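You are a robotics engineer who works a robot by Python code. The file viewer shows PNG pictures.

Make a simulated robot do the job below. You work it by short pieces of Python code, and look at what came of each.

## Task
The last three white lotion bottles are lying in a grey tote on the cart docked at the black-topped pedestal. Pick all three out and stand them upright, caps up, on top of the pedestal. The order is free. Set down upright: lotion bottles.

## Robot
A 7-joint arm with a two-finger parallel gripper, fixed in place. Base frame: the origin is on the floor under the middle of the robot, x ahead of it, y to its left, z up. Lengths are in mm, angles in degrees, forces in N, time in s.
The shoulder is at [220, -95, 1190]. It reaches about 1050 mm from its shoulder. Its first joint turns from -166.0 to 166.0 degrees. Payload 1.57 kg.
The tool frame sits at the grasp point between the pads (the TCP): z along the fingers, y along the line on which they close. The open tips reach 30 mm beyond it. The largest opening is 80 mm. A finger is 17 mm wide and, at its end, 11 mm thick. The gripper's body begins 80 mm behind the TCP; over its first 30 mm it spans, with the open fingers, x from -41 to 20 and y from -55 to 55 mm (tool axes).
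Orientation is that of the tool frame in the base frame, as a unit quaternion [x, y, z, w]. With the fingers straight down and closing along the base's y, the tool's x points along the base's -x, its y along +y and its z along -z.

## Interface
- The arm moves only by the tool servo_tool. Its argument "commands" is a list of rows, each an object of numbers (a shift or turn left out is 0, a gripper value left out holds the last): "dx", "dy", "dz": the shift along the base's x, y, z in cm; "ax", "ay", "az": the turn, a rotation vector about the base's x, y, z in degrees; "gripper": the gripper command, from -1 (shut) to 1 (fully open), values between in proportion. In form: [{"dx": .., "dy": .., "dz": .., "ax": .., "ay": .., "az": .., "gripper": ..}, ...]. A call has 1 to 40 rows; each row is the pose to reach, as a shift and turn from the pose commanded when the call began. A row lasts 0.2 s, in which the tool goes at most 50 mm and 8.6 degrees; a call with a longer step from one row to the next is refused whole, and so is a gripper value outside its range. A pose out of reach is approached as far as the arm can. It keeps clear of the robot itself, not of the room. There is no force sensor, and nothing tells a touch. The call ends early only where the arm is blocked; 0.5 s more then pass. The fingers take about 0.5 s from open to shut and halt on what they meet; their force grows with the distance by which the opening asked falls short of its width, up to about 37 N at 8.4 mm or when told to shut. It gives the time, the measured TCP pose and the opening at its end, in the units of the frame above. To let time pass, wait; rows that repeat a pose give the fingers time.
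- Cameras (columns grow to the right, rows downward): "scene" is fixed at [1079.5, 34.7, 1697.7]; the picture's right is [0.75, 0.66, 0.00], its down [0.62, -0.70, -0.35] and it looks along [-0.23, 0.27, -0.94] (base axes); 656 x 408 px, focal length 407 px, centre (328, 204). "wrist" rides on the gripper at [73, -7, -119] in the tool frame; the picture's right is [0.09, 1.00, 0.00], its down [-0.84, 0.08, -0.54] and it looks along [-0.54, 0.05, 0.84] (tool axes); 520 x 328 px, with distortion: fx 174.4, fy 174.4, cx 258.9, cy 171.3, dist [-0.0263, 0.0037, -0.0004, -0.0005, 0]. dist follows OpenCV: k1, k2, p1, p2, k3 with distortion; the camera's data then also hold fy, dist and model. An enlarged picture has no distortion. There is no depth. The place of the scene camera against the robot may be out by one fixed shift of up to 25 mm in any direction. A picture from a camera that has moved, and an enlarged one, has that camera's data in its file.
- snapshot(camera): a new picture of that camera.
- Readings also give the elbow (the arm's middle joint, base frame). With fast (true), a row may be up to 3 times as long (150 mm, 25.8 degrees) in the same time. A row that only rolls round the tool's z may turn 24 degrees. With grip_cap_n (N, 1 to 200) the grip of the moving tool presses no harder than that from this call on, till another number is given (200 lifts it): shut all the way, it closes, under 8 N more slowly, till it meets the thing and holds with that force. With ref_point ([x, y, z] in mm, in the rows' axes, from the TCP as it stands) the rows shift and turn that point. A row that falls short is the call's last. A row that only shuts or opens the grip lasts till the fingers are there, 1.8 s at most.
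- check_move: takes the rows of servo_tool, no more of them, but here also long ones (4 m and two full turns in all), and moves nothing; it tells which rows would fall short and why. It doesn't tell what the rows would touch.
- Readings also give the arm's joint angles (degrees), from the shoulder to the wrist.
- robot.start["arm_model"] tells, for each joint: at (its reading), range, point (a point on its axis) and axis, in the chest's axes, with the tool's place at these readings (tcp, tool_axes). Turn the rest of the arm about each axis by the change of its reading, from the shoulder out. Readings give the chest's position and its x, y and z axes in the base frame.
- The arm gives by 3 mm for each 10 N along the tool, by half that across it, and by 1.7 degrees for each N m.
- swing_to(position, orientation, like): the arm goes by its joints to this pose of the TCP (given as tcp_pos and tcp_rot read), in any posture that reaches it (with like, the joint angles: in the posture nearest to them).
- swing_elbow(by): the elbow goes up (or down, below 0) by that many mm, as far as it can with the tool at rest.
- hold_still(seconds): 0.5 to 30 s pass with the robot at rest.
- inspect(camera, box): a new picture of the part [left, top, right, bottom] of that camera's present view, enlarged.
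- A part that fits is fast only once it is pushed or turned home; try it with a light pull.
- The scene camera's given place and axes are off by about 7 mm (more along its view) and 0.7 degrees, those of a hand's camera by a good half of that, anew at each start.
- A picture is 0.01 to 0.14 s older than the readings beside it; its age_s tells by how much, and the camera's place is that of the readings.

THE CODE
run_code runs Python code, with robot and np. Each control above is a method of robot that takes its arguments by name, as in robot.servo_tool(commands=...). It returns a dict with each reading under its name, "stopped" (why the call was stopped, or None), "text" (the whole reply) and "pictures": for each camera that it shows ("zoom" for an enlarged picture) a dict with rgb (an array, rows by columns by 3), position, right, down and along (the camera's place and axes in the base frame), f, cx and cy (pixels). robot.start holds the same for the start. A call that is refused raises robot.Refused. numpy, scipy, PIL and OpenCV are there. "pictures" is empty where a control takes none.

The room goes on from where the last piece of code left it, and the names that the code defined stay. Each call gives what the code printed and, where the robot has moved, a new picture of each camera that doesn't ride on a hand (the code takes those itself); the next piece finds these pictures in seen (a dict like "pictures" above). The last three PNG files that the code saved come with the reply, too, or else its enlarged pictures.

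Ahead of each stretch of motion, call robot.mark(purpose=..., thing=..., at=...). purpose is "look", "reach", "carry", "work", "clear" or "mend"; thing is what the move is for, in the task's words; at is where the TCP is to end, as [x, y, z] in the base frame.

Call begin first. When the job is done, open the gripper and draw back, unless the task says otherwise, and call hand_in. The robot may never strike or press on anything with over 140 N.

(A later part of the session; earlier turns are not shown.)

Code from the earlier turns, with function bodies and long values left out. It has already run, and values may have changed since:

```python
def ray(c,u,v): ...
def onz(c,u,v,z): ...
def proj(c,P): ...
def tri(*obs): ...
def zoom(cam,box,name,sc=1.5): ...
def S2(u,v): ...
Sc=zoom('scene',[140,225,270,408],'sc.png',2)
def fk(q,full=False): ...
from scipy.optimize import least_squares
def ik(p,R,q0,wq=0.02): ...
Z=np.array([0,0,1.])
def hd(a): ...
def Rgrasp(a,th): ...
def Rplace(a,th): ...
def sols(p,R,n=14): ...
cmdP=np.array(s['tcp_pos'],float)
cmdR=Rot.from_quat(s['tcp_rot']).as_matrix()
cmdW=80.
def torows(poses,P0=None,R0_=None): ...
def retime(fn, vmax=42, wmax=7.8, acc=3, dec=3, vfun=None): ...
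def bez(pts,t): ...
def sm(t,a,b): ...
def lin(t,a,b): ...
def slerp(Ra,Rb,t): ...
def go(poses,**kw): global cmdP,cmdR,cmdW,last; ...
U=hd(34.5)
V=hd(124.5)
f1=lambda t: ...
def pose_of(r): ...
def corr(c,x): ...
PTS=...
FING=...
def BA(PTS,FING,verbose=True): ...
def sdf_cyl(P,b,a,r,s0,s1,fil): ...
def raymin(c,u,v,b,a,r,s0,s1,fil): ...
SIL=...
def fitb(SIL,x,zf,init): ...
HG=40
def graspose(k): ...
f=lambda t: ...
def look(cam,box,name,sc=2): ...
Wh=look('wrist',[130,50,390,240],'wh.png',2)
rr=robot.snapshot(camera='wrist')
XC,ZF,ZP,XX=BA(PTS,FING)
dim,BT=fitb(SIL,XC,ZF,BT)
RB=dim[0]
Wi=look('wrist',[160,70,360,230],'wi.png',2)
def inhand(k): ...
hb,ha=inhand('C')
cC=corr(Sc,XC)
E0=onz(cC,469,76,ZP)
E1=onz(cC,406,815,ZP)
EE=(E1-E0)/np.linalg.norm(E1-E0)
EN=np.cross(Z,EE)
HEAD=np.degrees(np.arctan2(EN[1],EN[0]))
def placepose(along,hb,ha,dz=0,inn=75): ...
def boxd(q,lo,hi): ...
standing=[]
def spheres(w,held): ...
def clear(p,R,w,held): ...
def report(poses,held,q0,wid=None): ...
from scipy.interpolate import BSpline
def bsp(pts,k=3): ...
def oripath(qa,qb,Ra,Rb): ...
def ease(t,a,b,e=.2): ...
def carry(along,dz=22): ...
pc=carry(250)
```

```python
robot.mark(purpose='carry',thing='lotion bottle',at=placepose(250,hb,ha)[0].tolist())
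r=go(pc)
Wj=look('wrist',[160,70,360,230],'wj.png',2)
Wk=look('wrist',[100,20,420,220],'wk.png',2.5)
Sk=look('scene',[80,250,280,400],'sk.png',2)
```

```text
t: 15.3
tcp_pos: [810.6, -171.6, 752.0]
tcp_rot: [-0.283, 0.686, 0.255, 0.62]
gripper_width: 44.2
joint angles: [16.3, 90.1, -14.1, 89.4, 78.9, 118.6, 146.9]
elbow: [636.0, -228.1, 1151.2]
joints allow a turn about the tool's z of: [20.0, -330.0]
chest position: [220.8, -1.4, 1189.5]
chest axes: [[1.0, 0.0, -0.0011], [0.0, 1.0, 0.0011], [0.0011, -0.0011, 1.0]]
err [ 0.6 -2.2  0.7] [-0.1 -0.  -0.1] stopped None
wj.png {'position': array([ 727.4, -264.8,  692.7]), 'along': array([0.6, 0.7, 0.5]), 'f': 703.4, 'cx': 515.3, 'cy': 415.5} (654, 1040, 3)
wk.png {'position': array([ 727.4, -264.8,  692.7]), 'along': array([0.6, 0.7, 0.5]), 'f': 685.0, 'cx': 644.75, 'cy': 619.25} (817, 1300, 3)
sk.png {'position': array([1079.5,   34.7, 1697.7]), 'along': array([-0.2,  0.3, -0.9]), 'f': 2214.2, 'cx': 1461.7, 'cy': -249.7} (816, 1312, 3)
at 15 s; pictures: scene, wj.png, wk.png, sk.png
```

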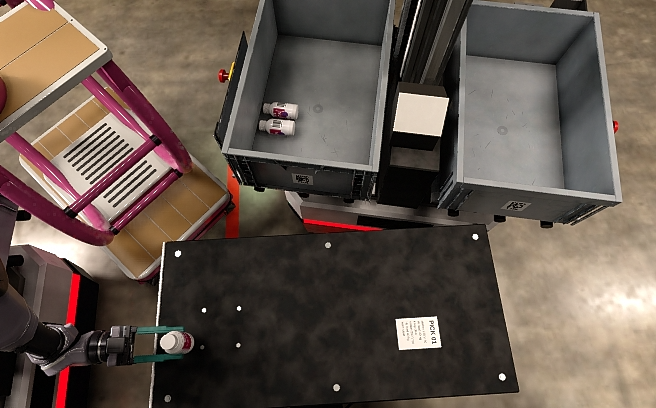

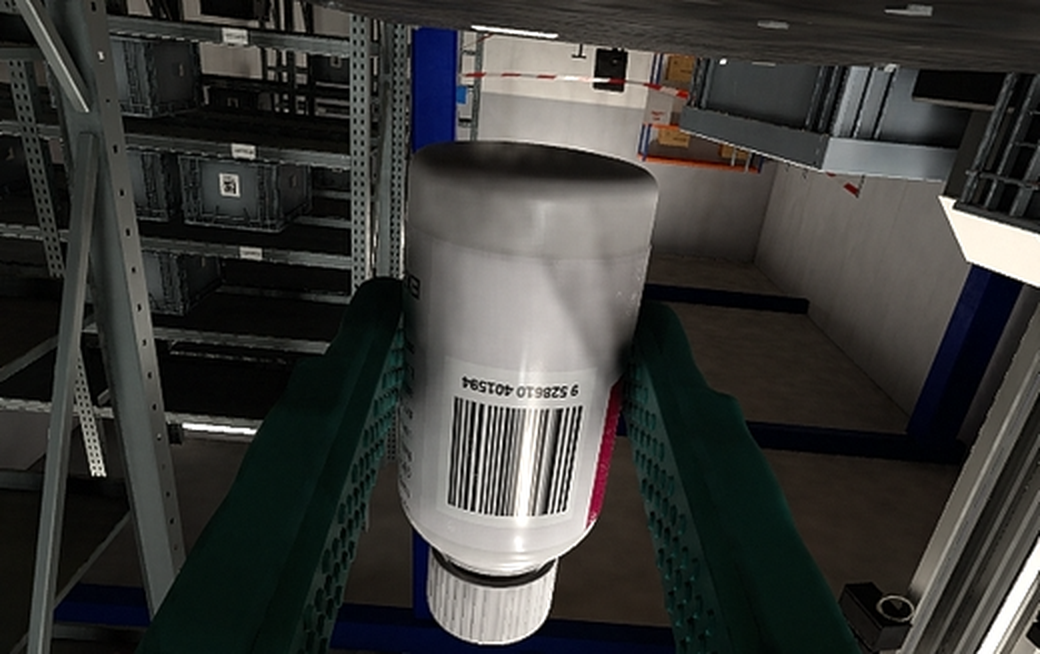

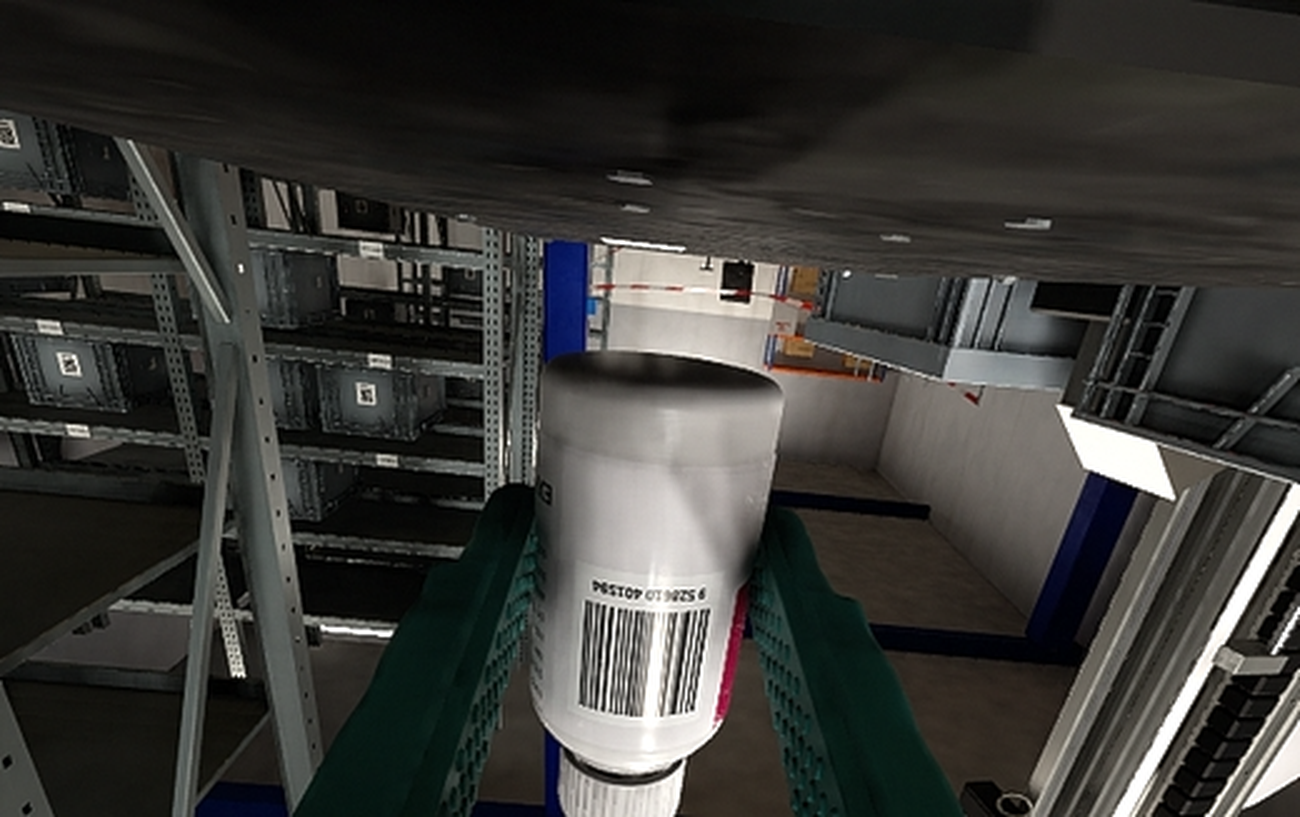

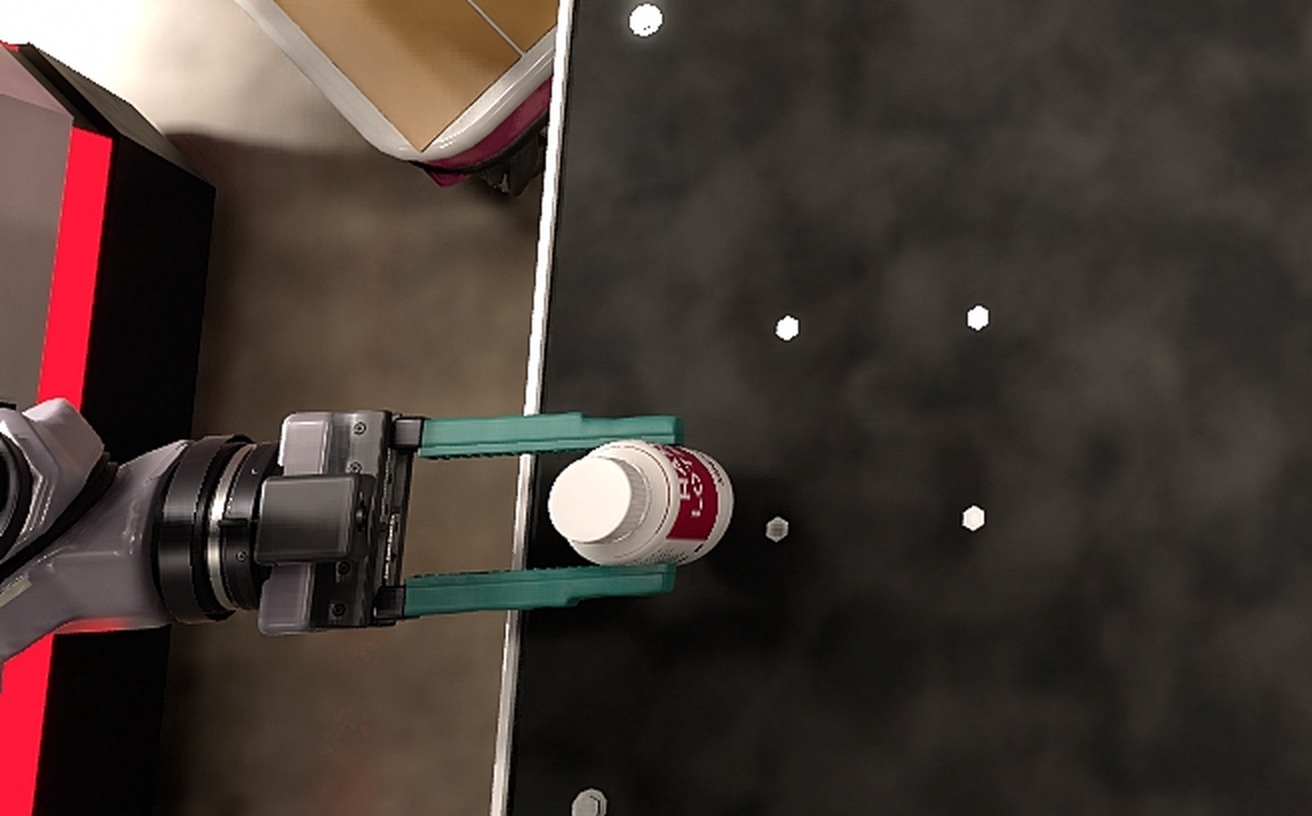

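```python
Wl=look('wrist',[235,45,295,85],'wl.png',2)
Wm=look('wrist',[310,55,380,95],'wm.png',2)
```

```text
wl.png {'position': array([ 727.4, -264.8,  692.7]), 'along': array([0.6, 0.7, 0.5]), 'f': 2770.0, 'cx': 421.1, 'cy': 2033.1} (654, 1040, 3)
wm.png {'position': array([ 727.4, -264.8,  692.7]), 'along': array([0.6, 0.7, 0.5]), 'f': 2504.0, 'cx': -739.3, 'cy': 1732.5} (654, 1040, 3)
at 15 s; pictures: wl.png, wm.png
```

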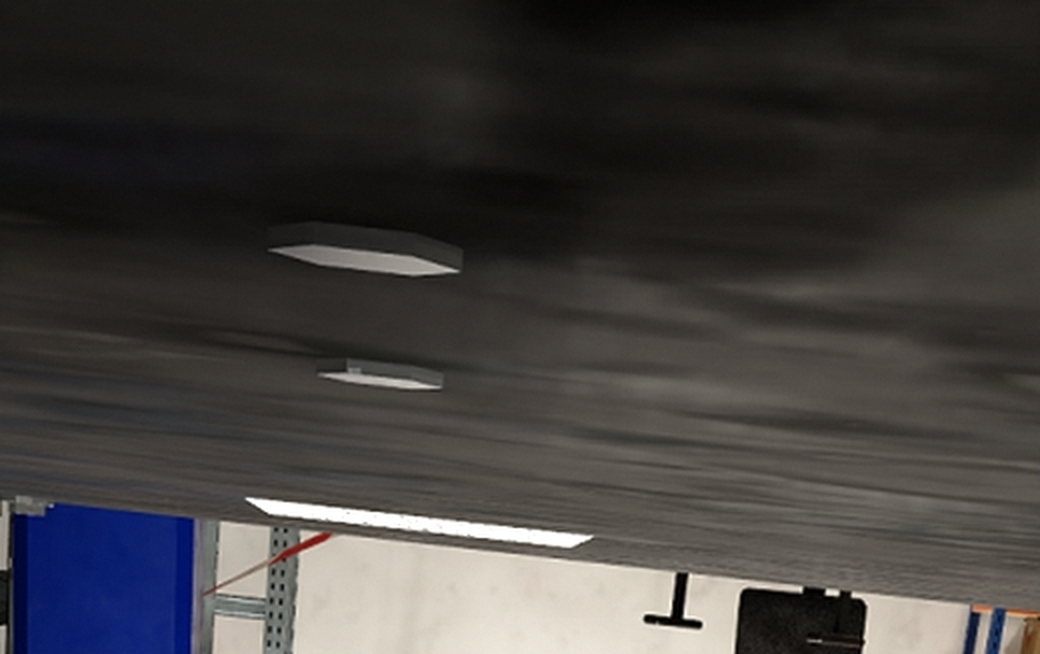

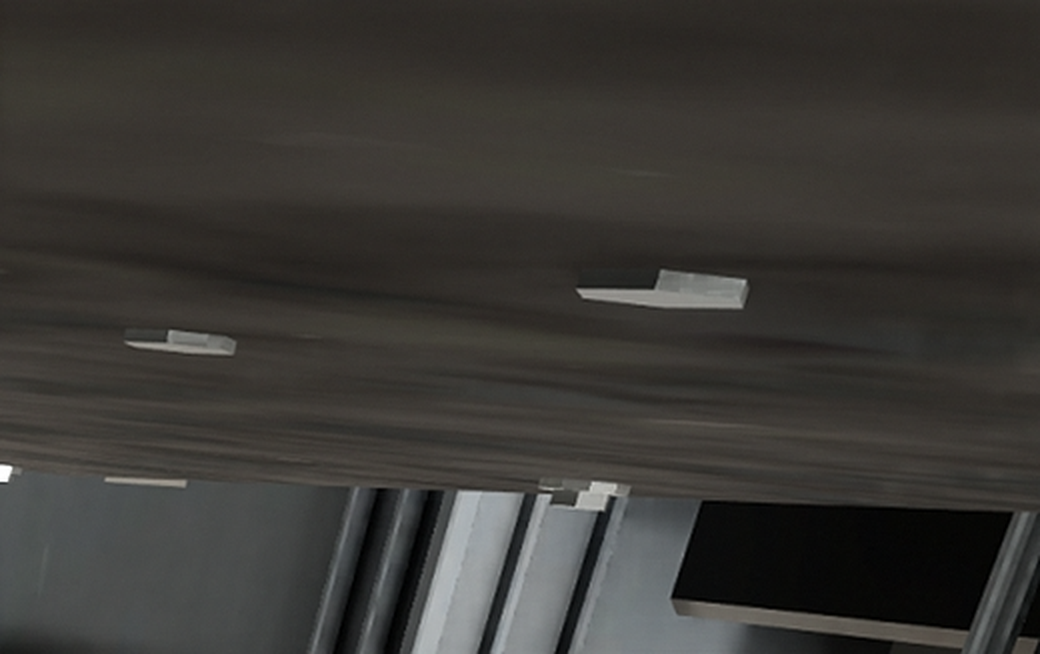

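```python
PTS['h1']+=[(Wm,661,299),(Sk,788,328)];PTS['h2']+=[(Wl,364,260),(Sk,777,529)]
PTS['h3']=[(Sc,808,371),(Sk,977,317),(Wm,179,349)];PTS['h4']=[(Sc,805,536),(Sk,973,517),(Wl,380,381)]
XC,ZF,ZPb,XX=BA(PTS,FING)
dim,BT=fitb(SIL,XC,ZF,BT);RB=dim[0];print(BT)
# bottle in the hand, from the wrist picture
def fit_hand(obs_body,obs_cap,x0):
    def f(p):
        res=[]
        for grp,(r_,s0,s1,fil) in ((obs_body,(RB,0,80,3.5)),(obs_cap,(dim[2],dim[1]-16,dim[1],1.5))):
            for c,u,v in grp:
                P,R=c['pose'];b=P+R@p[:3];a=R@np.array([-np.cos(np.radians(p[3])),np.radians(p[4]),-np.sin(np.radians(p[3]))])
                res.append(raymin(corr(c,XC),u,v,b,a/np.linalg.norm(a),r_,s0,s1,fil))
        return np.r_[res,(p[3]-x0[3])/2,p[4]/1,(p[2]-x0[2])/3]
    o=least_squares(f,x0,diff_step=1e-3);return o.x,o.fun
x,res=fit_hand([(Wi,406,215),(Wi,399,490),(Wi,652,245),(Wi,603,510),(Wi,470,140),(Wi,540,143),(Wi,610,155)],[(Wi,428,590),(Wi,552,600),(Wi,488,645)],[39.7,0.1,17.7,5.8,0.1]);print(x,res)
P,R=pose_of(last);print('base z',(P+R@x[:3]),(P+R@hb),'bolt tops',ZPb)
for c,u,v,n in ((Wl,364,238,'h2'),(Wl,380,367,'h4'),(Wm,664,280,'h1'),(Wm,181,337,'h3')):
    o,d=ray(corr(c,XC),u,v);t=np.linalg.norm(XX[n][:2]-o[:2])/np.linalg.norm(d[:2]);print(n,o+d*t)
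```

```text
cam [7.85, -1.18, -0.73, 0.08, -0.21, 0.04, -5.87, 1.34, 9.04, 0.29, -0.48, -0.28] 
finger,floor,ped [  8.3  30.1  -0.2 569.6 683.2] [0.3 0.7 0.5 1.3 0.6] rms 0.8122937622769323 max 5.363028072691426
star [653.  507.5 569.6] uv 825.6 48.4
st1 [626.  516.5 569.5] uv 808.4 71.1
st2 [684.7 497.5 569.5] uv 846.1 22.2
st3 [641.6 529.2 569.5] uv 828.5 72.7
ring [564.4 579.6 569.6] uv 793.4 157.9
sc1 [609.5 447.9 569.7] uv 755.9 23.9
bolt1 [640.6 -31.7 683.9] uv 510.0 -389.0
bolt2 [ 876.8 -267.8  684.6] uv 570.9 -717.3
h1 [794.6 -83.  683. ] uv 607.8 -518.5
h2 [ 853.6 -143.1  683.1] uv 622.5 -601.4
B1 [509.8 437.3 612.8] uv 667.9 71.6
B2 [528.5 451.9 611. ] uv 691.5 73.0
B3 [542.2 432.7 608.5] uv 691.9 49.5
B4 [523.4 418.8 611.3] uv 668.5 48.7
C1 [551.8 375.2 612.6] uv 667.2 -3.4
C2 [571.2 389.  612.1] uv 691.1 -3.0
C3 [584.5 369.2 610.3] uv 690.8 -26.8
C4 [564.9 355.7 611. ] uv 667.0 -26.9
A3 [503.8 492.2 617.4] uv 694.0 120.3
A4 [484.  479.2 616.8] uv 670.3 120.8
Ar [480.3 468.5 614.4] uv 661.2 114.1
Ar2 [508.9 487.7 614.8] uv 695.6 113.7
h3 [854.4 -23.6 683.3] uv 690.8 -503.4
h4 [913.8 -83.4 683.3] uv 705.8 -586.3
r,L,rc [ 23.  106.5  15.3] rms 0.39481076462827536 [-0.   0.4  0.2 -0.1  0.5  0.2  0.5  0.3 -0.5  0.3 -0.3  0.2  0.3  0.4  0.5 -0.1  0.1  0.5  0.5 -0.1 -0.2  0.5  0.3  0.5  0.5 -0.1  0.7  0.1  0.   0.1 -0.8
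 -0.3 -0.1 -0.1 -0.4 -0.1 -0.1 -0.   0.3  0.3  0.2  0.   0.2 -0.  -0.7 -0.6 -0.3  0.6  0.2 -0.2  0.1  0.4 -0.3 -0.4 -0.  -0.3 -0.1 -0.3 -0.   0.3  0.5  0.6
 -0.4  0.4 -0.8 -1.4]
{'A': array([733.6, 122. ,  33.8]), 'B': array([732.2,  61.8,  35.2]), 'C': array([731.2, -14.4,  34.3])}
[37.8  2.1 19.5  4.7 -0. ] [-0.1  0.1 -0.1  0.3 -0.2 -0.  -0.   0.2  0.  -0.4 -0.5 -0.   0.6]
base z [ 820.2 -159.1  712.4] [ 820.3 -162.   710.7] bolt tops 683.1680366049467
h2 [ 853.7 -143.1  682.1]
h4 [913.8 -83.5 682.4]
h1 [794.8 -83.1 681.9]
h3 [854.6 -23.7 682.4]
at 15 s; pictures: none, as the robot has not moved
```

```python
ZP=682.1
Ps,Rs=cmdP.copy(),cmdR.copy()
robot.mark(purpose='carry',thing='lotion bottle',at=(np.array(last['tcp_pos'])-Z*30).tolist())
r=go([(Ps-Z*d,Rs,0) for d in (8,18,25,28.7,30)])
Wn=look('wrist',[160,70,360,230],'wn.png',2)
Sn=look('scene',[130,310,230,385],'sn.png',2)
```

```text
t: 16.7
tcp_pos: [809.6, -170.8, 721.9]
tcp_rot: [-0.283, 0.686, 0.255, 0.62]
gripper_width: 44.2
joint angles: [16.6, 94.0, -13.8, 85.0, 80.0, 117.8, 147.7]
elbow: [631.8, -225.0, 1117.9]
joints allow a turn about the tool's z of: [20.0, -330.0]
chest position: [220.8, -1.4, 1189.5]
chest axes: [[1.0, 0.0, -0.0011], [0.0, 1.0, 0.0011], [0.0011, -0.0011, 1.0]]
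err [-0.4 -1.4  0.6] [-0.1 -0.  -0.1] stopped None
wn.png {'position': array([ 727.4, -266.7,  663.1]), 'along': array([0.6, 0.7, 0.5]), 'f': 703.4, 'cx': 515.3, 'cy': 415.5} (654, 1040, 3)
sn.png {'position': array([1079.5,   34.7, 1697.7]), 'along': array([-0.2,  0.3, -0.9]), 'f': 4428.4, 'cx': 2266.7, 'cy': -1152.7} (816, 1312, 3)
at 17 s; pictures: scene, wn.png, sn.png
```

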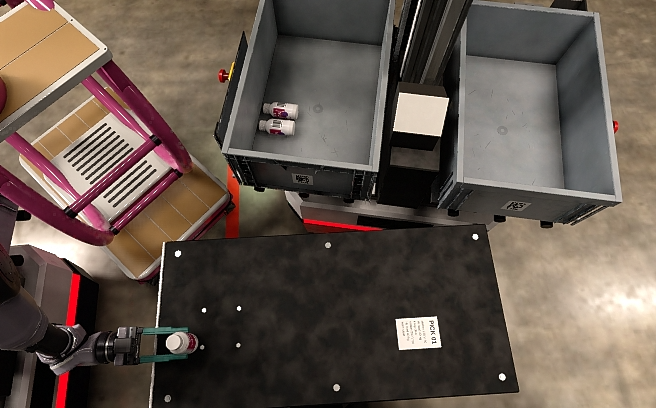

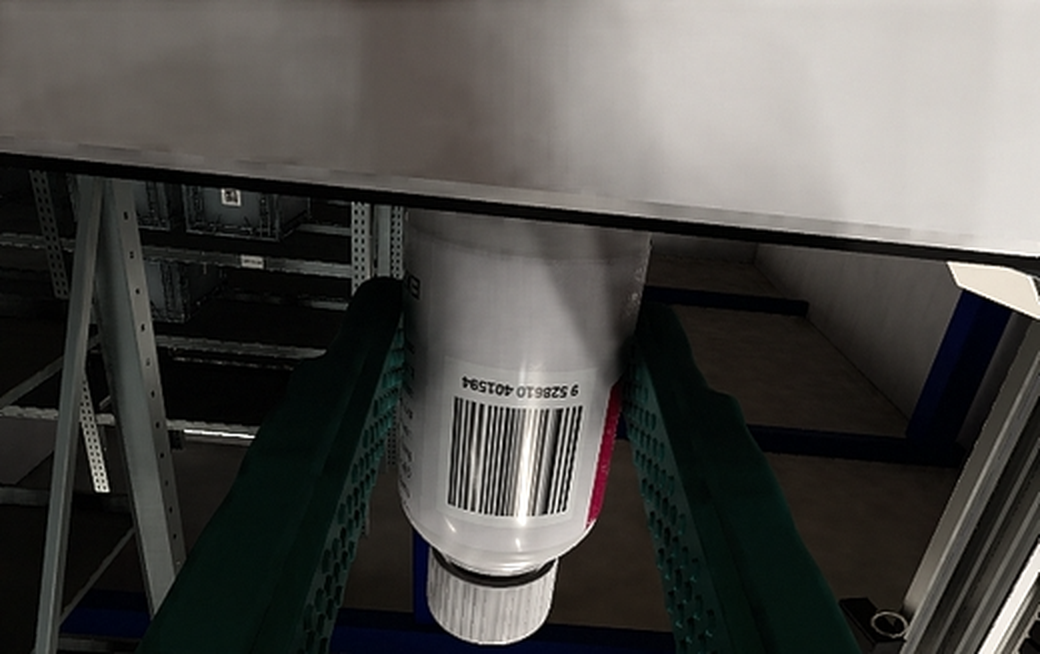

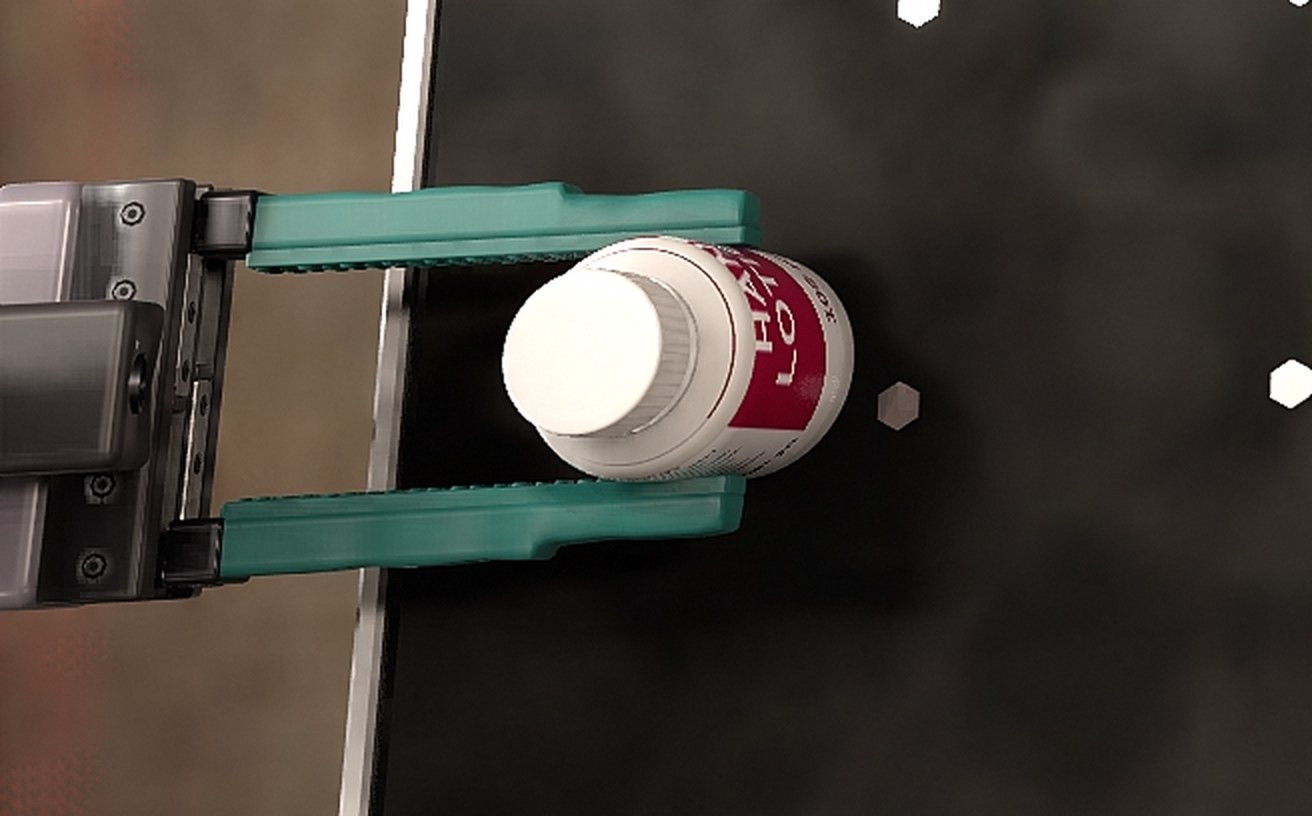

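```python
robot.mark(purpose='clear',thing='lotion bottle',at=list(last['tcp_pos']))
r=go([(cmdP,cmdR,64)])
Wo=look('wrist',[160,70,360,230],'wo.png',2)
So=look('scene',[130,310,230,385],'so.png',2)
```

```text
t: 17.5
tcp_pos: [809.9, -170.8, 721.5]
tcp_rot: [-0.283, 0.686, 0.255, 0.62]
gripper_width: 63.8
joint angles: [16.6, 94.0, -13.8, 84.9, 80.1, 117.8, 147.9]
elbow: [627.9, -226.7, 1119.4]
joints allow a turn about the tool's z of: [20.0, -330.0]
chest position: [220.8, -1.3, 1189.5]
chest axes: [[1.0, 0.0, -0.0011], [0.0, 1.0, 0.001], [0.0011, -0.001, 1.0]]
err [-0.1 -1.4  0.2] [-0.1 -0.  -0.1] stopped None
wo.png {'position': array([ 727.5, -266.6,  662.6]), 'along': array([0.6, 0.7, 0.5]), 'f': 703.4, 'cx': 515.3, 'cy': 415.5} (654, 1040, 3)
so.png {'position': array([1079.5,   34.7, 1697.7]), 'along': array([-0.2,  0.3, -0.9]), 'f': 4428.4, 'cx': 2266.7, 'cy': -1152.7} (816, 1312, 3)
at 18 s; pictures: scene, wo.png, so.png
```

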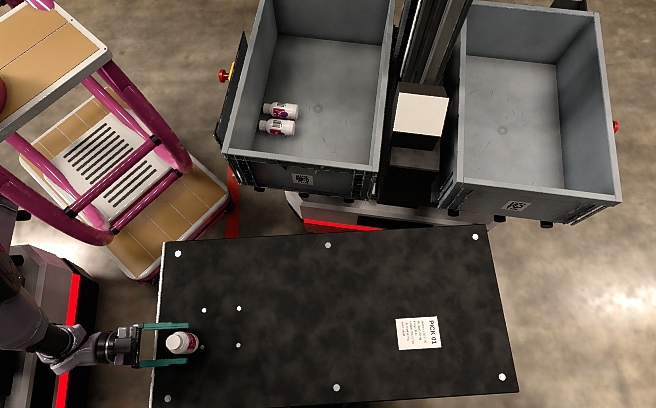

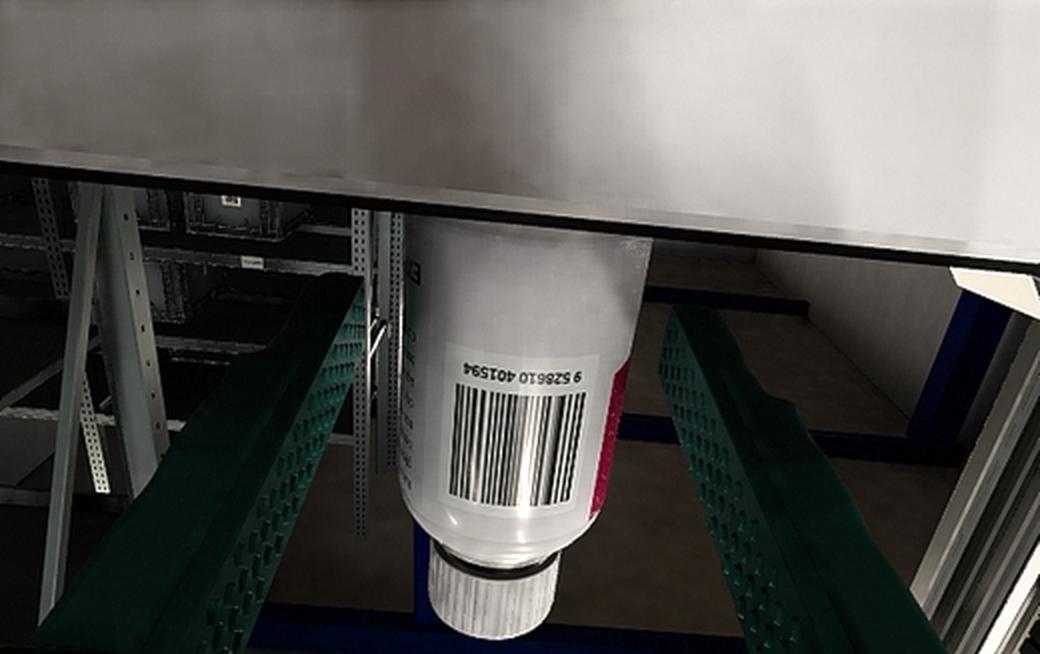

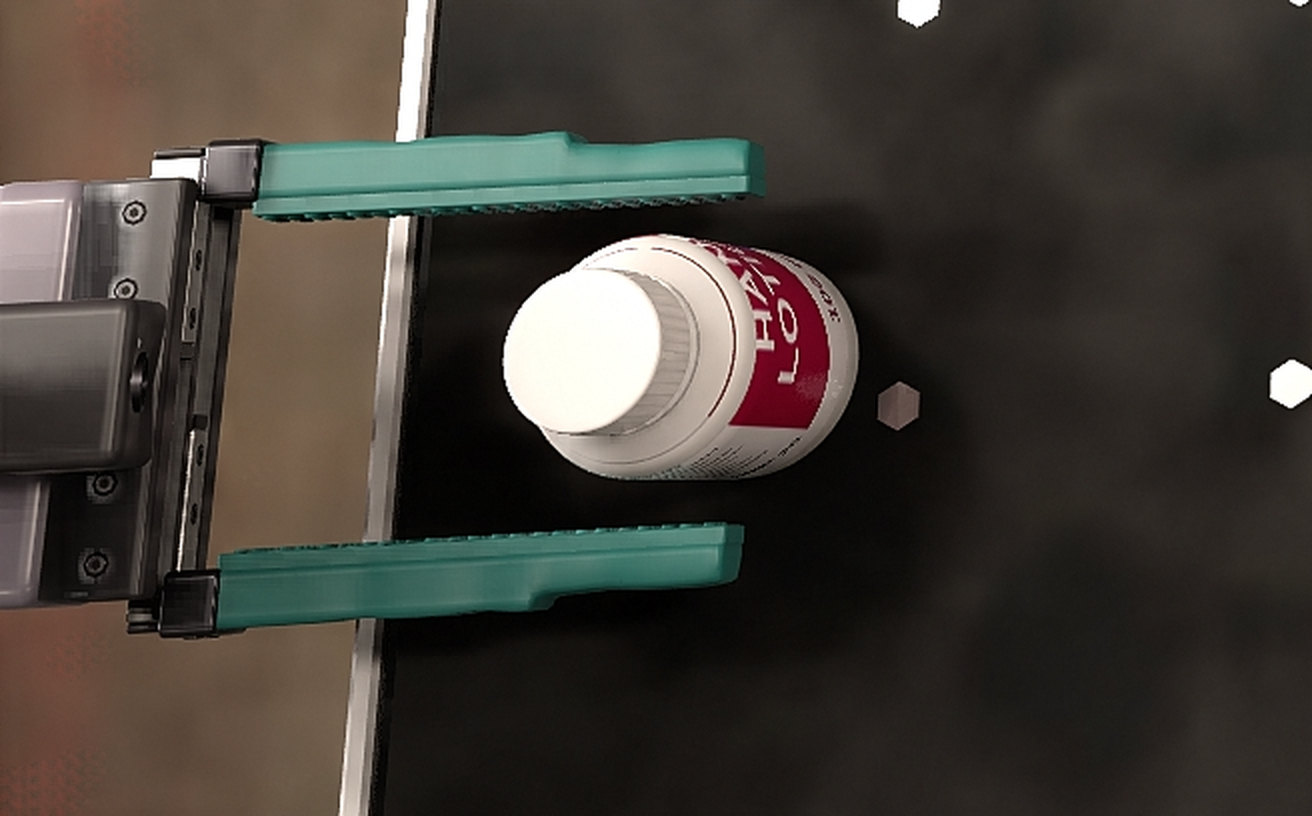

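```python
P,R=pose_of(last);B1=P+R@hb;B1[2]=ZP;standing=[B1];print(B1)
ZTCP1=721.9-2.6
def back(k,side,w_end,dz=52):
    g,Rg=graspose(k);g=g+V*side;pre=g+Z*dz;p0,Rp=cmdP.copy(),cmdR.copy();w0=cmdW
    top=np.r_[(g+U*15)[:2],870];out=-hd(HEAD)
    pos,L=bsp([p0,p0+out*35+Z*8,p0+out*70+Z*50,p0*[1,1,0]+out*60-EE*50+Z*865,[665,160,895],top+[10,-45,15],g+U*10+Z*190,pre+Z*50,pre])
    qa=np.array(last['joint angles'],float);qb,e=ik(top,Rg,np.array([-74,60,-30,98,50,38,146.]))
    ori=oripath(qa,qb,Rp,Rg);a=60/L;b=1-110/L
    return retime(lambda t:(pos(t),ori(ease(t,a,b,.12)),w0+(w_end-w0)*sm(t,.3,.5)),vmax=46,wmax=8.2,acc=3,dec=3)
pb=back('B',-1.5,53);print(len(pb));report(pb,None,last['joint angles'])
print(robot.check_move(commands=torows(pb[:40]))['text'])
```

```text
[ 819.6 -161.2  682.1]
30
[ 799.8 -179.5  725.6] (5, 'b0', 'finger') wrist [ 641.2 -337.5  748.4] q [ 18  94 -14  86  78 119 147] 0.0
[ 781.2 -196.6  741.4] (13, 'b0', 'finger') wrist [ 622.7 -354.7  764.2] q [ 20  91 -14  89  74 120 144] 0.0
[ 760.5 -205.3  779.6] (23, 'b0', 'finger') wrist [ 605.2 -366.2  804.1] q [ 22  86 -14  96  69 121 141] 0.0
[ 745.6 -189.7  817.5] (24, 'b0', 'finger') wrist [ 607.1 -363.8  851.1] q [ 21  80 -16 102  64 119 139] 0.0
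[ 736.4 -165.7  837.4] (40, 'b0', 'finger') wrist [ 620.6 -353.1  882.8] q [ 18  77 -17 105  61 117 139] 0.0
[ 728.8 -139.5  850. ] (57, 'b0', 'finger') wrist [ 636.8 -336.6  907.7] q [ 14  74 -19 106  58 114 139] 0.0
[ 721.8 -111.6  859. ] (80, 'b0', 'finger') wrist [ 654.  -314.3  929.2] q [ 10  71 -20 108  56 111 139] 0.0
[715.1 -82.8 865.8] (97, 'b0', 'cam') wrist [ 671.4 -287.3  948.7] q [  5  69 -21 109  55 107 140] 0.0
[708.3 -53.5 871.1] (87, 'b0', 'cam') wrist [ 688.  -256.   966.9] q [  0  67 -23 109  54 104 140] 0.0
[701.6 -23.8 875.4] (85, 'b0', 'cam') wrist [ 703.2 -220.9  984. ] q [ -5  65 -24 110  53 100 141] 0.0
[694.6   6.  878.9] (93, 'b0', 'cam') wrist [ 716.2 -182.2 1000.3] q [-10  64 -25 110  53  96 142] 0.0
[687.4  36.1 881.9] (110, 'b0', 'cam') wrist [ 726.7 -140.5 1015.7] q [-16  62 -26 110  52  93 142] 0.0
[679.9  66.3 884.3] (136, 'b0', 'cam') wrist [ 734.   -96.2 1030.1] q [-21  61 -27 110  52  89 144] 0.0
[671.9  96.7 886.2] (151, 'wallU', 'finger') wrist [ 737.8  -49.9 1043.7] q [-27  60 -28 110  51  85 145] 0.0
[663.5 127.1 887.7] (130, 'wallV', 'finger') wrist [ 737.7   -2.2 1056.2] q [-32  59 -29 109  51  81 146] 0.0
[654.4 157.5 888.7] (108, 'wallV', 'finger') wrist [ 733.4   46.1 1067.6] q [-38  58 -29 109  50  77 148] 0.0
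[644.6 187.9 889.4] (91, 'wallV', 'finger') wrist [ 724.8   94.5 1077.7] q [-43  57 -30 108  49  74 149] 0.0
[634.1 218.3 889.5] (79, 'wallV', 'finger') wrist [ 712.2  142.4 1086.3] q [-49  57 -31 107  48  70 150] 0.0
[623.  248.7 888.8] (69, 'wallV', 'finger') wrist [ 695.6  189.1 1093.3] q [-54  56 -31 106  48  66 152] 0.0
[611.3 279.  887.3] (66, 'wallV', 'finger') wrist [ 675.4  234.  1098.2] q [-59  57 -32 104  47  62 153] 0.0
[599.1 309.2 884.6] (66, 'wallV', 'finger') wrist [ 652.2  276.7 1100.8] q [-64  57 -33 103  46  59 154] 0.0
[586.5 339.2 880. ] (74, 'wallV', 'finger') wrist [ 626.4  316.5 1100.3] q [-69  58 -33 101  45  55 155] 0.0
[573.9 368.9 872.4] (77, 'wallU', 'finger') wrist [ 599.   353.  1095.5] q [-74  59 -34  99  45  51 155] 0.0
[562.1 397.  859.4] (78, 'wallU', 'finger') wrist [ 571.3  384.9 1083.9] q [-77  61 -34  97  45  46 155] 0.0
[551.6 422.4 834.5] (78, 'wallU', 'finger') wrist [ 544.5  410.7 1059.1] q [-80  64 -33  95  46  41 154] 0.0
[544.4 437.2 793. ] (78, 'wallU', 'finger') wrist [ 526.7  423.9 1016.9] q [-81  68 -31  93  49  35 153] 0.0
[539.6 441.  748.4] (55, 'wallU', 'box') wrist [520.4 427.5 972.2] q [-80  73 -28  90  52  32 153] 0.0
[536.5 441.  703.5] (27, 'wallU', 'box') wrist [517.3 427.5 927.3] q [-79  78 -26  86  55  29 152] 0.0
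[535.5 440.6 673.5] (24, 'wallU', 'box') wrist [516.3 427.1 897.3] q [-78  81 -25  84  56  28 153] 0.0
[535.4 440.5 658.5] (24, 'wallU', 'box') wrist [516.2 427.  882.3] q [-77  83 -25  82  56  27 153] 0.0
every row is in reach
at 18 s; pictures: scene
```

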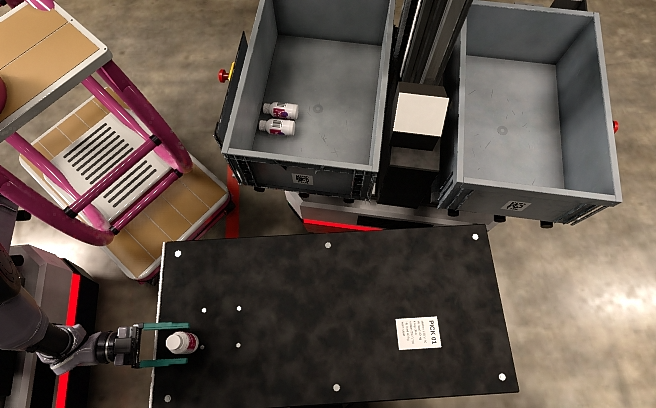

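```python
robot.mark(purpose='reach',thing='lotion bottle',at=(graspose('B')[0]-V*1.5).tolist())
r=go(pb)
Wp=look('wrist',[160,70,360,210],'wp.png',2.5)
Sp=look('scene',[130,310,230,385],'sp.png',1.2)
```

```text
t: 24.8
tcp_pos: [535.1, 439.2, 659.6]
tcp_rot: [0.952, 0.301, 0.048, -0.016]
gripper_width: 53.0
joint angles: [-78.3, 82.9, -26.2, 82.1, 57.8, 28.5, 151.5]
elbow: [325.8, 327.8, 1207.6]
joints allow a turn about the tool's z of: [30.0, -360.0]
chest position: [221.0, 1.1, 1190.1]
chest axes: [[1.0, 0.0, -0.0008], [0.0, 1.0, -0.0009], [0.0008, 0.0009, 1.0]]
err [-0.3 -1.3  1.1] [-0.   0.2 -0.1] stopped None
wp.png {'position': array([582.5, 481.2, 785.7]), 'along': array([-0.3, -0.3, -0.9]), 'f': 1005.0, 'cx': 643.5, 'cy': 593.5} (817, 1300, 3)
sp.png {'position': array([1079.5,   34.7, 1697.7]), 'along': array([-0.2,  0.3, -0.9]), 'f': 2657.0399999999995, 'cx': 1359.82, 'cy': -691.82} (489, 787, 3)
at 25 s; pictures: scene, wp.png, sp.png
```

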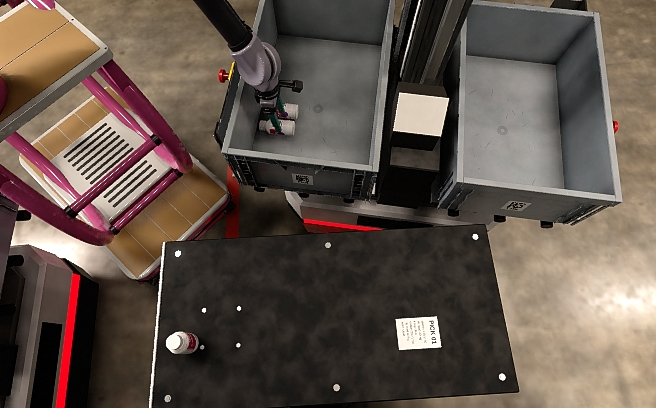

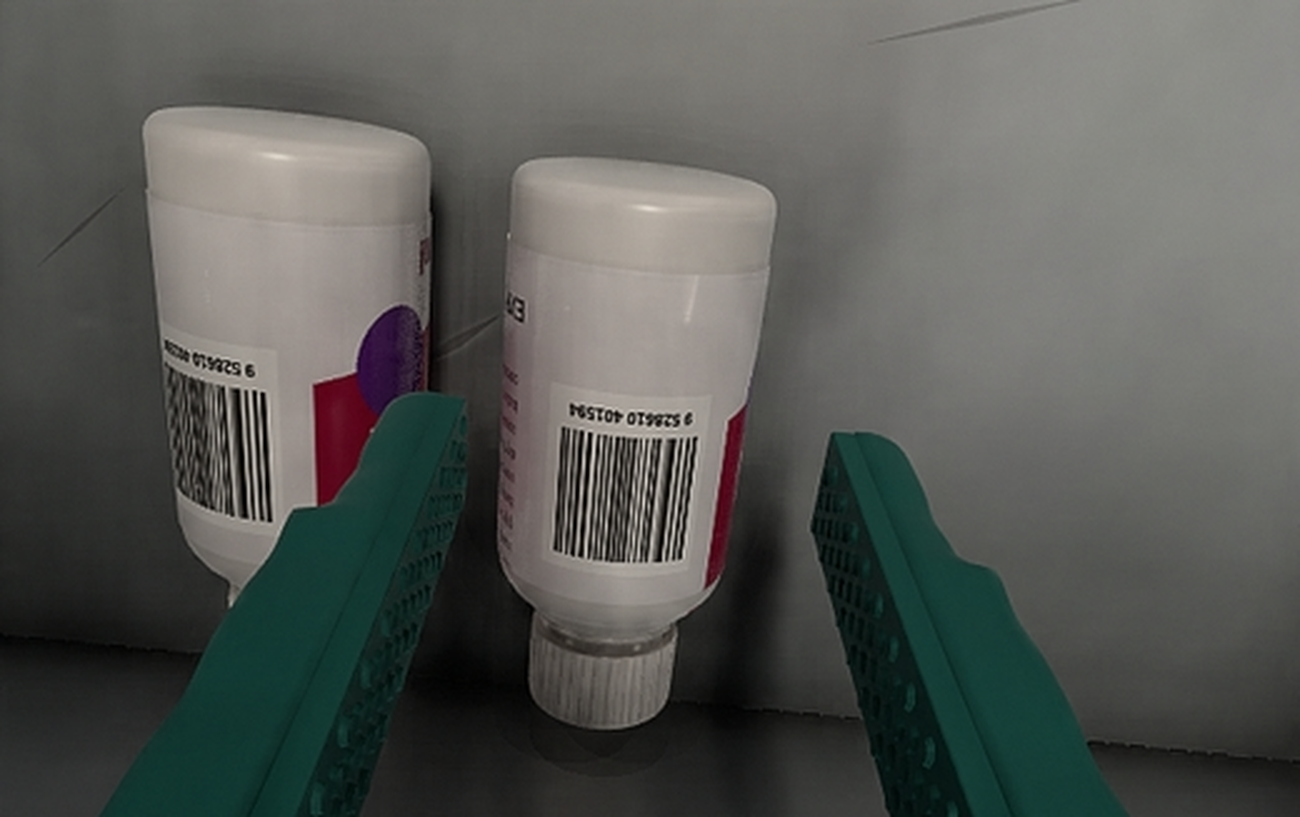

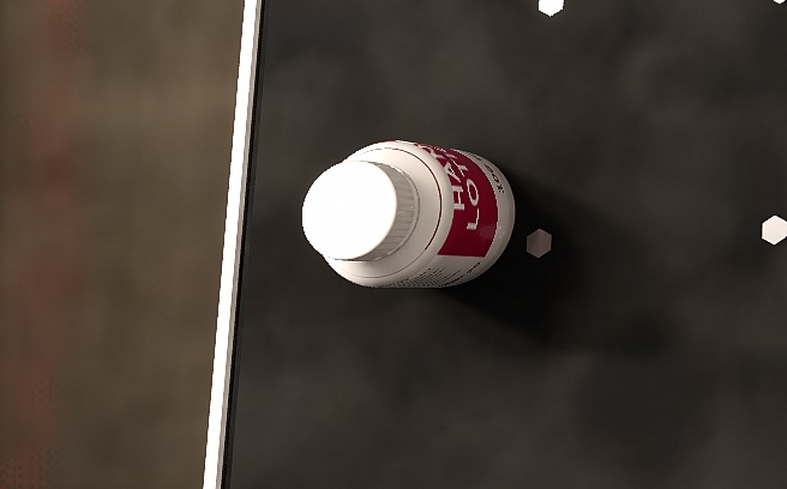

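```python
def tool_y(c,u,v,zt=30):
    P,R=c['pose'];o,d=ray(corr(c,XC),u,v);o=R.T@(o-P);d=R.T@d;return o+d*(zt-o[2])/d[2]
print('tips',tool_y(Wp,463,398),tool_y(Wp,832,433),tool_y(Wp,811,528),tool_y(Wp,395,396))
print('tips Wh',tool_y(Wh,398,304),tool_y(Wh,641,327),' Wo',tool_y(Wo,362,279),tool_y(Wo,674,305))
S2_=dict(A=dict(body=[(Wp,146,190),(Wp,177,510),(Wp,432,215),(Wp,429,370),(Wp,200,106),(Wp,290,111),(Wp,380,126)],cap=[]),
 B=dict(body=[(Wp,508,235),(Wp,497,540),(Wp,770,268),(Wp,727,550),(Wp,570,156),(Wp,650,160),(Wp,725,173)],cap=[(Wp,528,670),(Wp,672,675),(Wp,600,729)]))
d2,BT2=fitb(S2_,XC,ZF,BT);print(BT2)
P,R=pose_of(last)
for k in 'AB':
    u0,v0,an=BT2[k];c=U*u0+V*v0+Z*(ZF+RB)-hd(an)*HG;print(k,'in tool',R.T@(c-P))
```

```text
tips [  9.3 -27.7  30. ] [ 9.2 27.7 30. ] [-7.3 27.7 30. ] [  8.6 -37.7  30. ]
tips Wh [  7.9 -30.3  30. ] [ 7.8 32.9 30. ]  Wo [  4.7 -36.3  30. ] [ 5.5 30.7 30. ]
r,L,rc [ 22.9 104.8  15.4] rms 0.10346291470793043 [ 0.   0.1 -0.1  0.1 -0.1  0.2 -0.1 -0.  -0.  -0.  -0.  -0.1  0.2 -0.1  0.  -0.   0. ]
{'A': array([733.5, 121.6,  33.6]), 'B': array([732.5,  62.4,  35. ])}
A in tool [ -2.4 -63.2  67.2]
B in tool [-4.  -3.1 67. ]
at 25 s; pictures: none, as the robot has not moved
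```

```python
BT.update(BT2)
Ps,Rs=cmdP.copy(),cmdR.copy();e_=V*1.3+U*0.5
robot.mark(purpose='reach',thing='lotion bottle',at=(np.array(last['tcp_pos'])+e_-Z*52.5).tolist())
r=go([(Ps+e_-Z*d,Rs,53) for d in (8,19,29,37,44,49.5,52.5)])
Wq=look('wrist',[160,70,360,230],'wq.png',2)
```

```text
t: 26.6
tcp_pos: [535.2, 440.4, 607.4]
tcp_rot: [0.952, 0.301, 0.048, -0.016]
gripper_width: 53.0
joint angles: [-77.4, 89.3, -25.6, 75.8, 58.8, 27.7, 153.0]
elbow: [331.4, 324.9, 1160.9]
joints allow a turn about the tool's z of: [30.0, -360.0]
chest position: [221.0, 1.1, 1190.1]
chest axes: [[1.0, 0.0, -0.0008], [0.0, 1.0, -0.0009], [0.0008, 0.0009, 1.0]]
err [ 0.1 -1.5  1.4] [-0.   0.2 -0.1] stopped None
wq.png {'position': array([582. , 481.7, 734.6]), 'along': array([-0.3, -0.3, -0.9]), 'f': 703.4, 'cx': 515.3, 'cy': 415.5} (654, 1040, 3)
at 27 s; pictures: scene, wq.png
```

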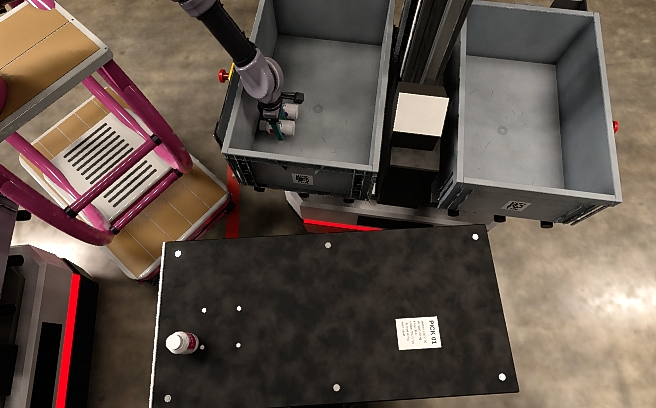

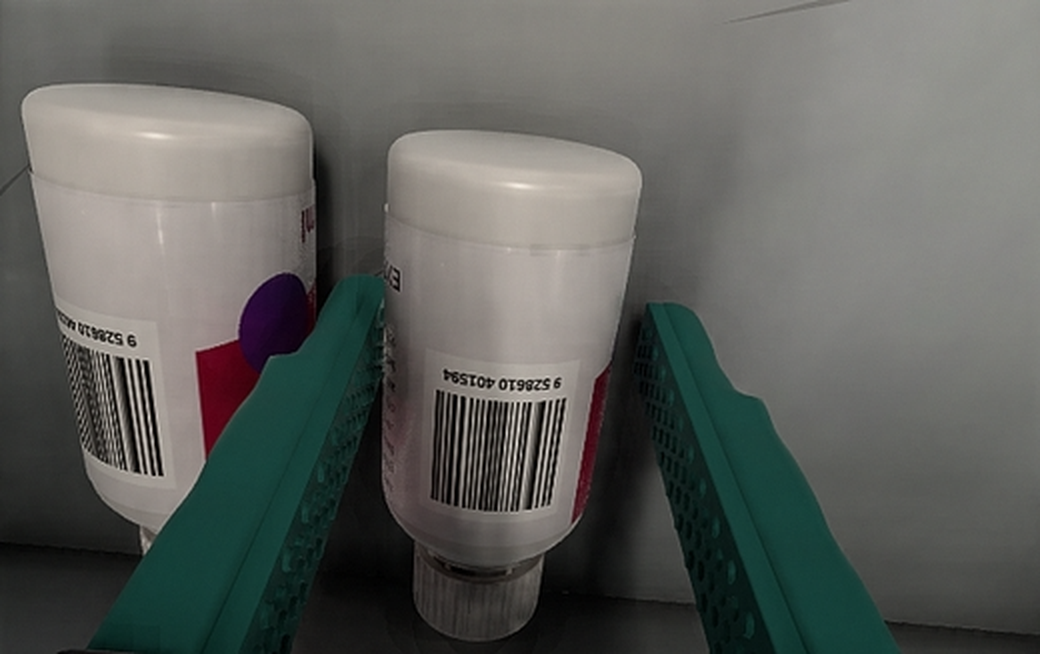

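```python
r=go([(cmdP,cmdR,0)],grip_cap_n=28)
Wr=look('wrist',[160,70,360,230],'wr.png',2)
hb,ha=inhand('B');print(hb,ha*100)
ZP=680.0
cC=corr(Sc,XC);E0=onz(cC,469,76,682.1);E1=onz(cC,406,815,682.1);EE=(E1-E0)/np.linalg.norm(E1-E0);EN=np.cross(Z,EE);HEAD=np.degrees(np.arctan2(EN[1],EN[0]));print(E0,HEAD,'first bottle along,in',(B1-E0)@EE,(B1-E0)@EN)
def carry(along,dz=14):
    pre,Rp=placepose(along,hb,ha,dz,73);g,Rg=cmdP.copy(),cmdR.copy()
    top=np.r_[(g+U*25)[:2],880];mid=(top+pre)/2*[1,1,0]+[-25,0,915]
    pos,L=bsp([g,g+U*6+Z*90,g+U*28+Z*215,top+[10,-40,25],mid,pre*[1,1,0]-EE*65-EN*15+Z*860,pre+Z*75,pre])
    qa,e=ik(top,Rg,np.array(last['joint angles']));qb,e2=ik(pre+Z*50,Rp,np.array([20,85,-8,100,70,110,145.]))
    ori=oripath(qa,qb,Rg,Rp);a=150/L;b=1-45/L
    return retime(lambda t:(pos(t),ori(ease(t,a,b,.12)),0),vmax=46,wmax=8.2,acc=3,dec=3)
pc=carry(163);print(len(pc));report(pc,(hb,ha),last['joint angles'],45)
print(robot.check_move(commands=torows(pc[:40]))['text'],placepose(163,hb,ha,0,73)[0])
```

```text
t: 27.8
tcp_pos: [535.3, 440.8, 607.3]
tcp_rot: [0.952, 0.301, 0.049, -0.016]
gripper_width: 44.0
joint angles: [-77.4, 89.2, -25.5, 75.9, 59.1, 27.2, 152.8]
elbow: [331.4, 324.9, 1160.9]
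joints allow a turn about the tool's z of: [30.0, -360.0]
chest position: [221.0, 1.0, 1190.1]
chest axes: [[1.0, 0.0, -0.0008], [0.0, 1.0, -0.0009], [0.0008, 0.0009, 1.0]]
err [ 0.2 -1.1  1.3] [-0.   0.1 -0.1] stopped None
wr.png {'position': array([581.6, 480.7, 734.6]), 'along': array([-0.3, -0.3, -0.9]), 'f': 703.4, 'cx': 515.3, 'cy': 415.5} (654, 1040, 3)
[39.9  0.  18.9] [-99.5   0.  -10.3]
[588.4 -37.4 682.1] 45.00732289166302 first bottle along,in 251.07976926218134 75.89116454647326
30
[536.  442.5 621.1] (10, 'wallU', 'cap') wrist [516.7 428.9 844.9] q [-78  88 -26  77  58  28 153] 0.0
[538.1 443.9 651.4] (13, 'wallU', 'cap') wrist [518.8 430.3 875.2] q [-78  84 -27  80  58  29 152] 0.0
[542.  446.3 696.7] (17, 'wallU', 'cap') wrist [522.8 432.7 920.4] q [-79  79 -28  84  55  31 152] 0.0
[547.  448.3 741.9] (22, 'wallU', 'cap') wrist [527.8 434.8 965.6] q [-80  75 -30  87  53  34 152] 0.0
[552.7 448.6 787. ] (27, 'wallU', 'cap') wrist [ 536.9  436.  1011.1] q [-81  71 -33  89  49  39 153] 0.0
[558.1 443.8 829.7] (41, 'wallU', 'cap') wrist [ 558.1  433.5 1054.4] q [-80  67 -35  89  45  47 156] 0.0
[562.4 432.1 858.3] (63, 'wallU', 'cap') wrist [ 580.6  420.9 1082.3] q [-78  64 -36  90  42  54 159] 0.0
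[567.6 411.1 879.2] (82, 'wallU', 'bottle') wrist [ 603.4  395.4 1100.8] q [-76  62 -36  92  42  59 160] 0.0
[573.8 384.6 891.9] (91, 'wallU', 'bottle') wrist [ 625.8  360.8 1109.6] q [-72  60 -35  95  42  63 159] 0.0
[580.5 356.4 899.4] (93, 'wallU', 'finger') wrist [ 646.6  321.3 1111.6] q [-68  58 -34  98  44  66 158] 0.0
[587.4 327.7 903.9] (84, 'wallV', 'bottle') wrist [ 664.9  278.6 1109.4] q [-64  57 -34 101  45  69 157] 0.0
[594.4 299.  906.6] (75, 'wallV', 'bottle') wrist [ 680.2  233.6 1104. ] q [-59  56 -33 104  47  72 155] 0.0
[601.4 270.5 907.8] (72, 'wallV', 'bottle') wrist [ 691.9  187.1 1096.1] q [-55  56 -32 107  49  75 153] 0.0
[608.4 242.  907.9] (71, 'wallV', 'bottle') wrist [ 699.9  139.8 1086.2] q [-50  56 -31 109  51  78 151] 0.0
[615.3 213.8 907.1] (75, 'wallV', 'bottle') wrist [ 704.    92.4 1074.5] q [-44  56 -30 111  53  82 149] 0.0
[622.3 185.8 905.4] (84, 'wallV', 'bottle') wrist [ 704.2   45.7 1061.2] q [-39  57 -29 113  55  85 146] 0.0
[629.2 158.  902.8] (98, 'wallV', 'bottle') wrist [ 700.5    0.3 1046.6] q [-34  58 -27 115  56  88 144] 0.0
[636.1 130.5 899.5] (114, 'wallU', 'bottle') wrist [ 693.3  -43.  1030.9] q [-28  59 -26 117  57  92 141] 0.0
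[643.2 103.3 895.5] (132, 'wallU', 'bottle') wrist [ 682.9  -83.6 1014.3] q [-23  61 -25 118  59  96 139] 0.0
[650.4  76.5 890.8] (148, 'b0', 'cam') wrist [ 670.1 -120.9  996.9] q [-17  62 -23 119  60  99 137] 0.0
[657.9  50.  885.3] (134, 'b0', 'cam') wrist [ 655.3 -154.6  978.9] q [-12  64 -22 119  61 103 135] 0.0
[665.9  24.1 879. ] (126, 'b0', 'cam') wrist [ 639.2 -184.   960.3] q [ -7  66 -20 119  62 106 133] 0.0
[674.4  -1.3 871.9] (124, 'b0', 'cam') wrist [ 622.8 -209.   941.2] q [ -2  69 -19 119  63 110 131] 0.0
[683.9 -25.8 863.8] (126, 'ped', 'cam') wrist [ 606.9 -229.2  921.5] q [  3  71 -17 119  64 113 130] 0.0
[694.8 -49.2 854.3] (116, 'ped', 'cam') wrist [ 592.6 -244.1  901.1] q [  7  74 -15 118  66 117 129] 0.0
[707.4 -70.6 842.7] (98, 'b0', 'bottle') wrist [ 581.  -253.1  879.2] q [ 10  76 -13 117  69 120 129] 0.0
[725.2 -93.7 820.5] (62, 'b0', 'finger') wrist [ 576.4 -260.2  847.6] q [ 13  80 -12 113  73 123 130] 0.0
[ 740.6 -108.3  780.8] (33, 'b0', 'finger') wrist [ 582.4 -266.6  803.9] q [ 14  86 -11 107  76 124 132] 0.0
[ 744.4 -111.2  750.8] (18, 'ped', 'bottle') wrist [ 586.2 -269.4  774. ] q [ 14  90 -11 102  77 124 133] 0.0
[ 744.8 -111.4  735.7] (3, 'ped', 'bottle') wrist [ 586.6 -269.7  758.8] q [ 14  92 -11 100  77 123 133] 0.0
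every row is in reach [ 744.8 -111.4  721.7]
at 28 s; pictures: scene, wr.png
```

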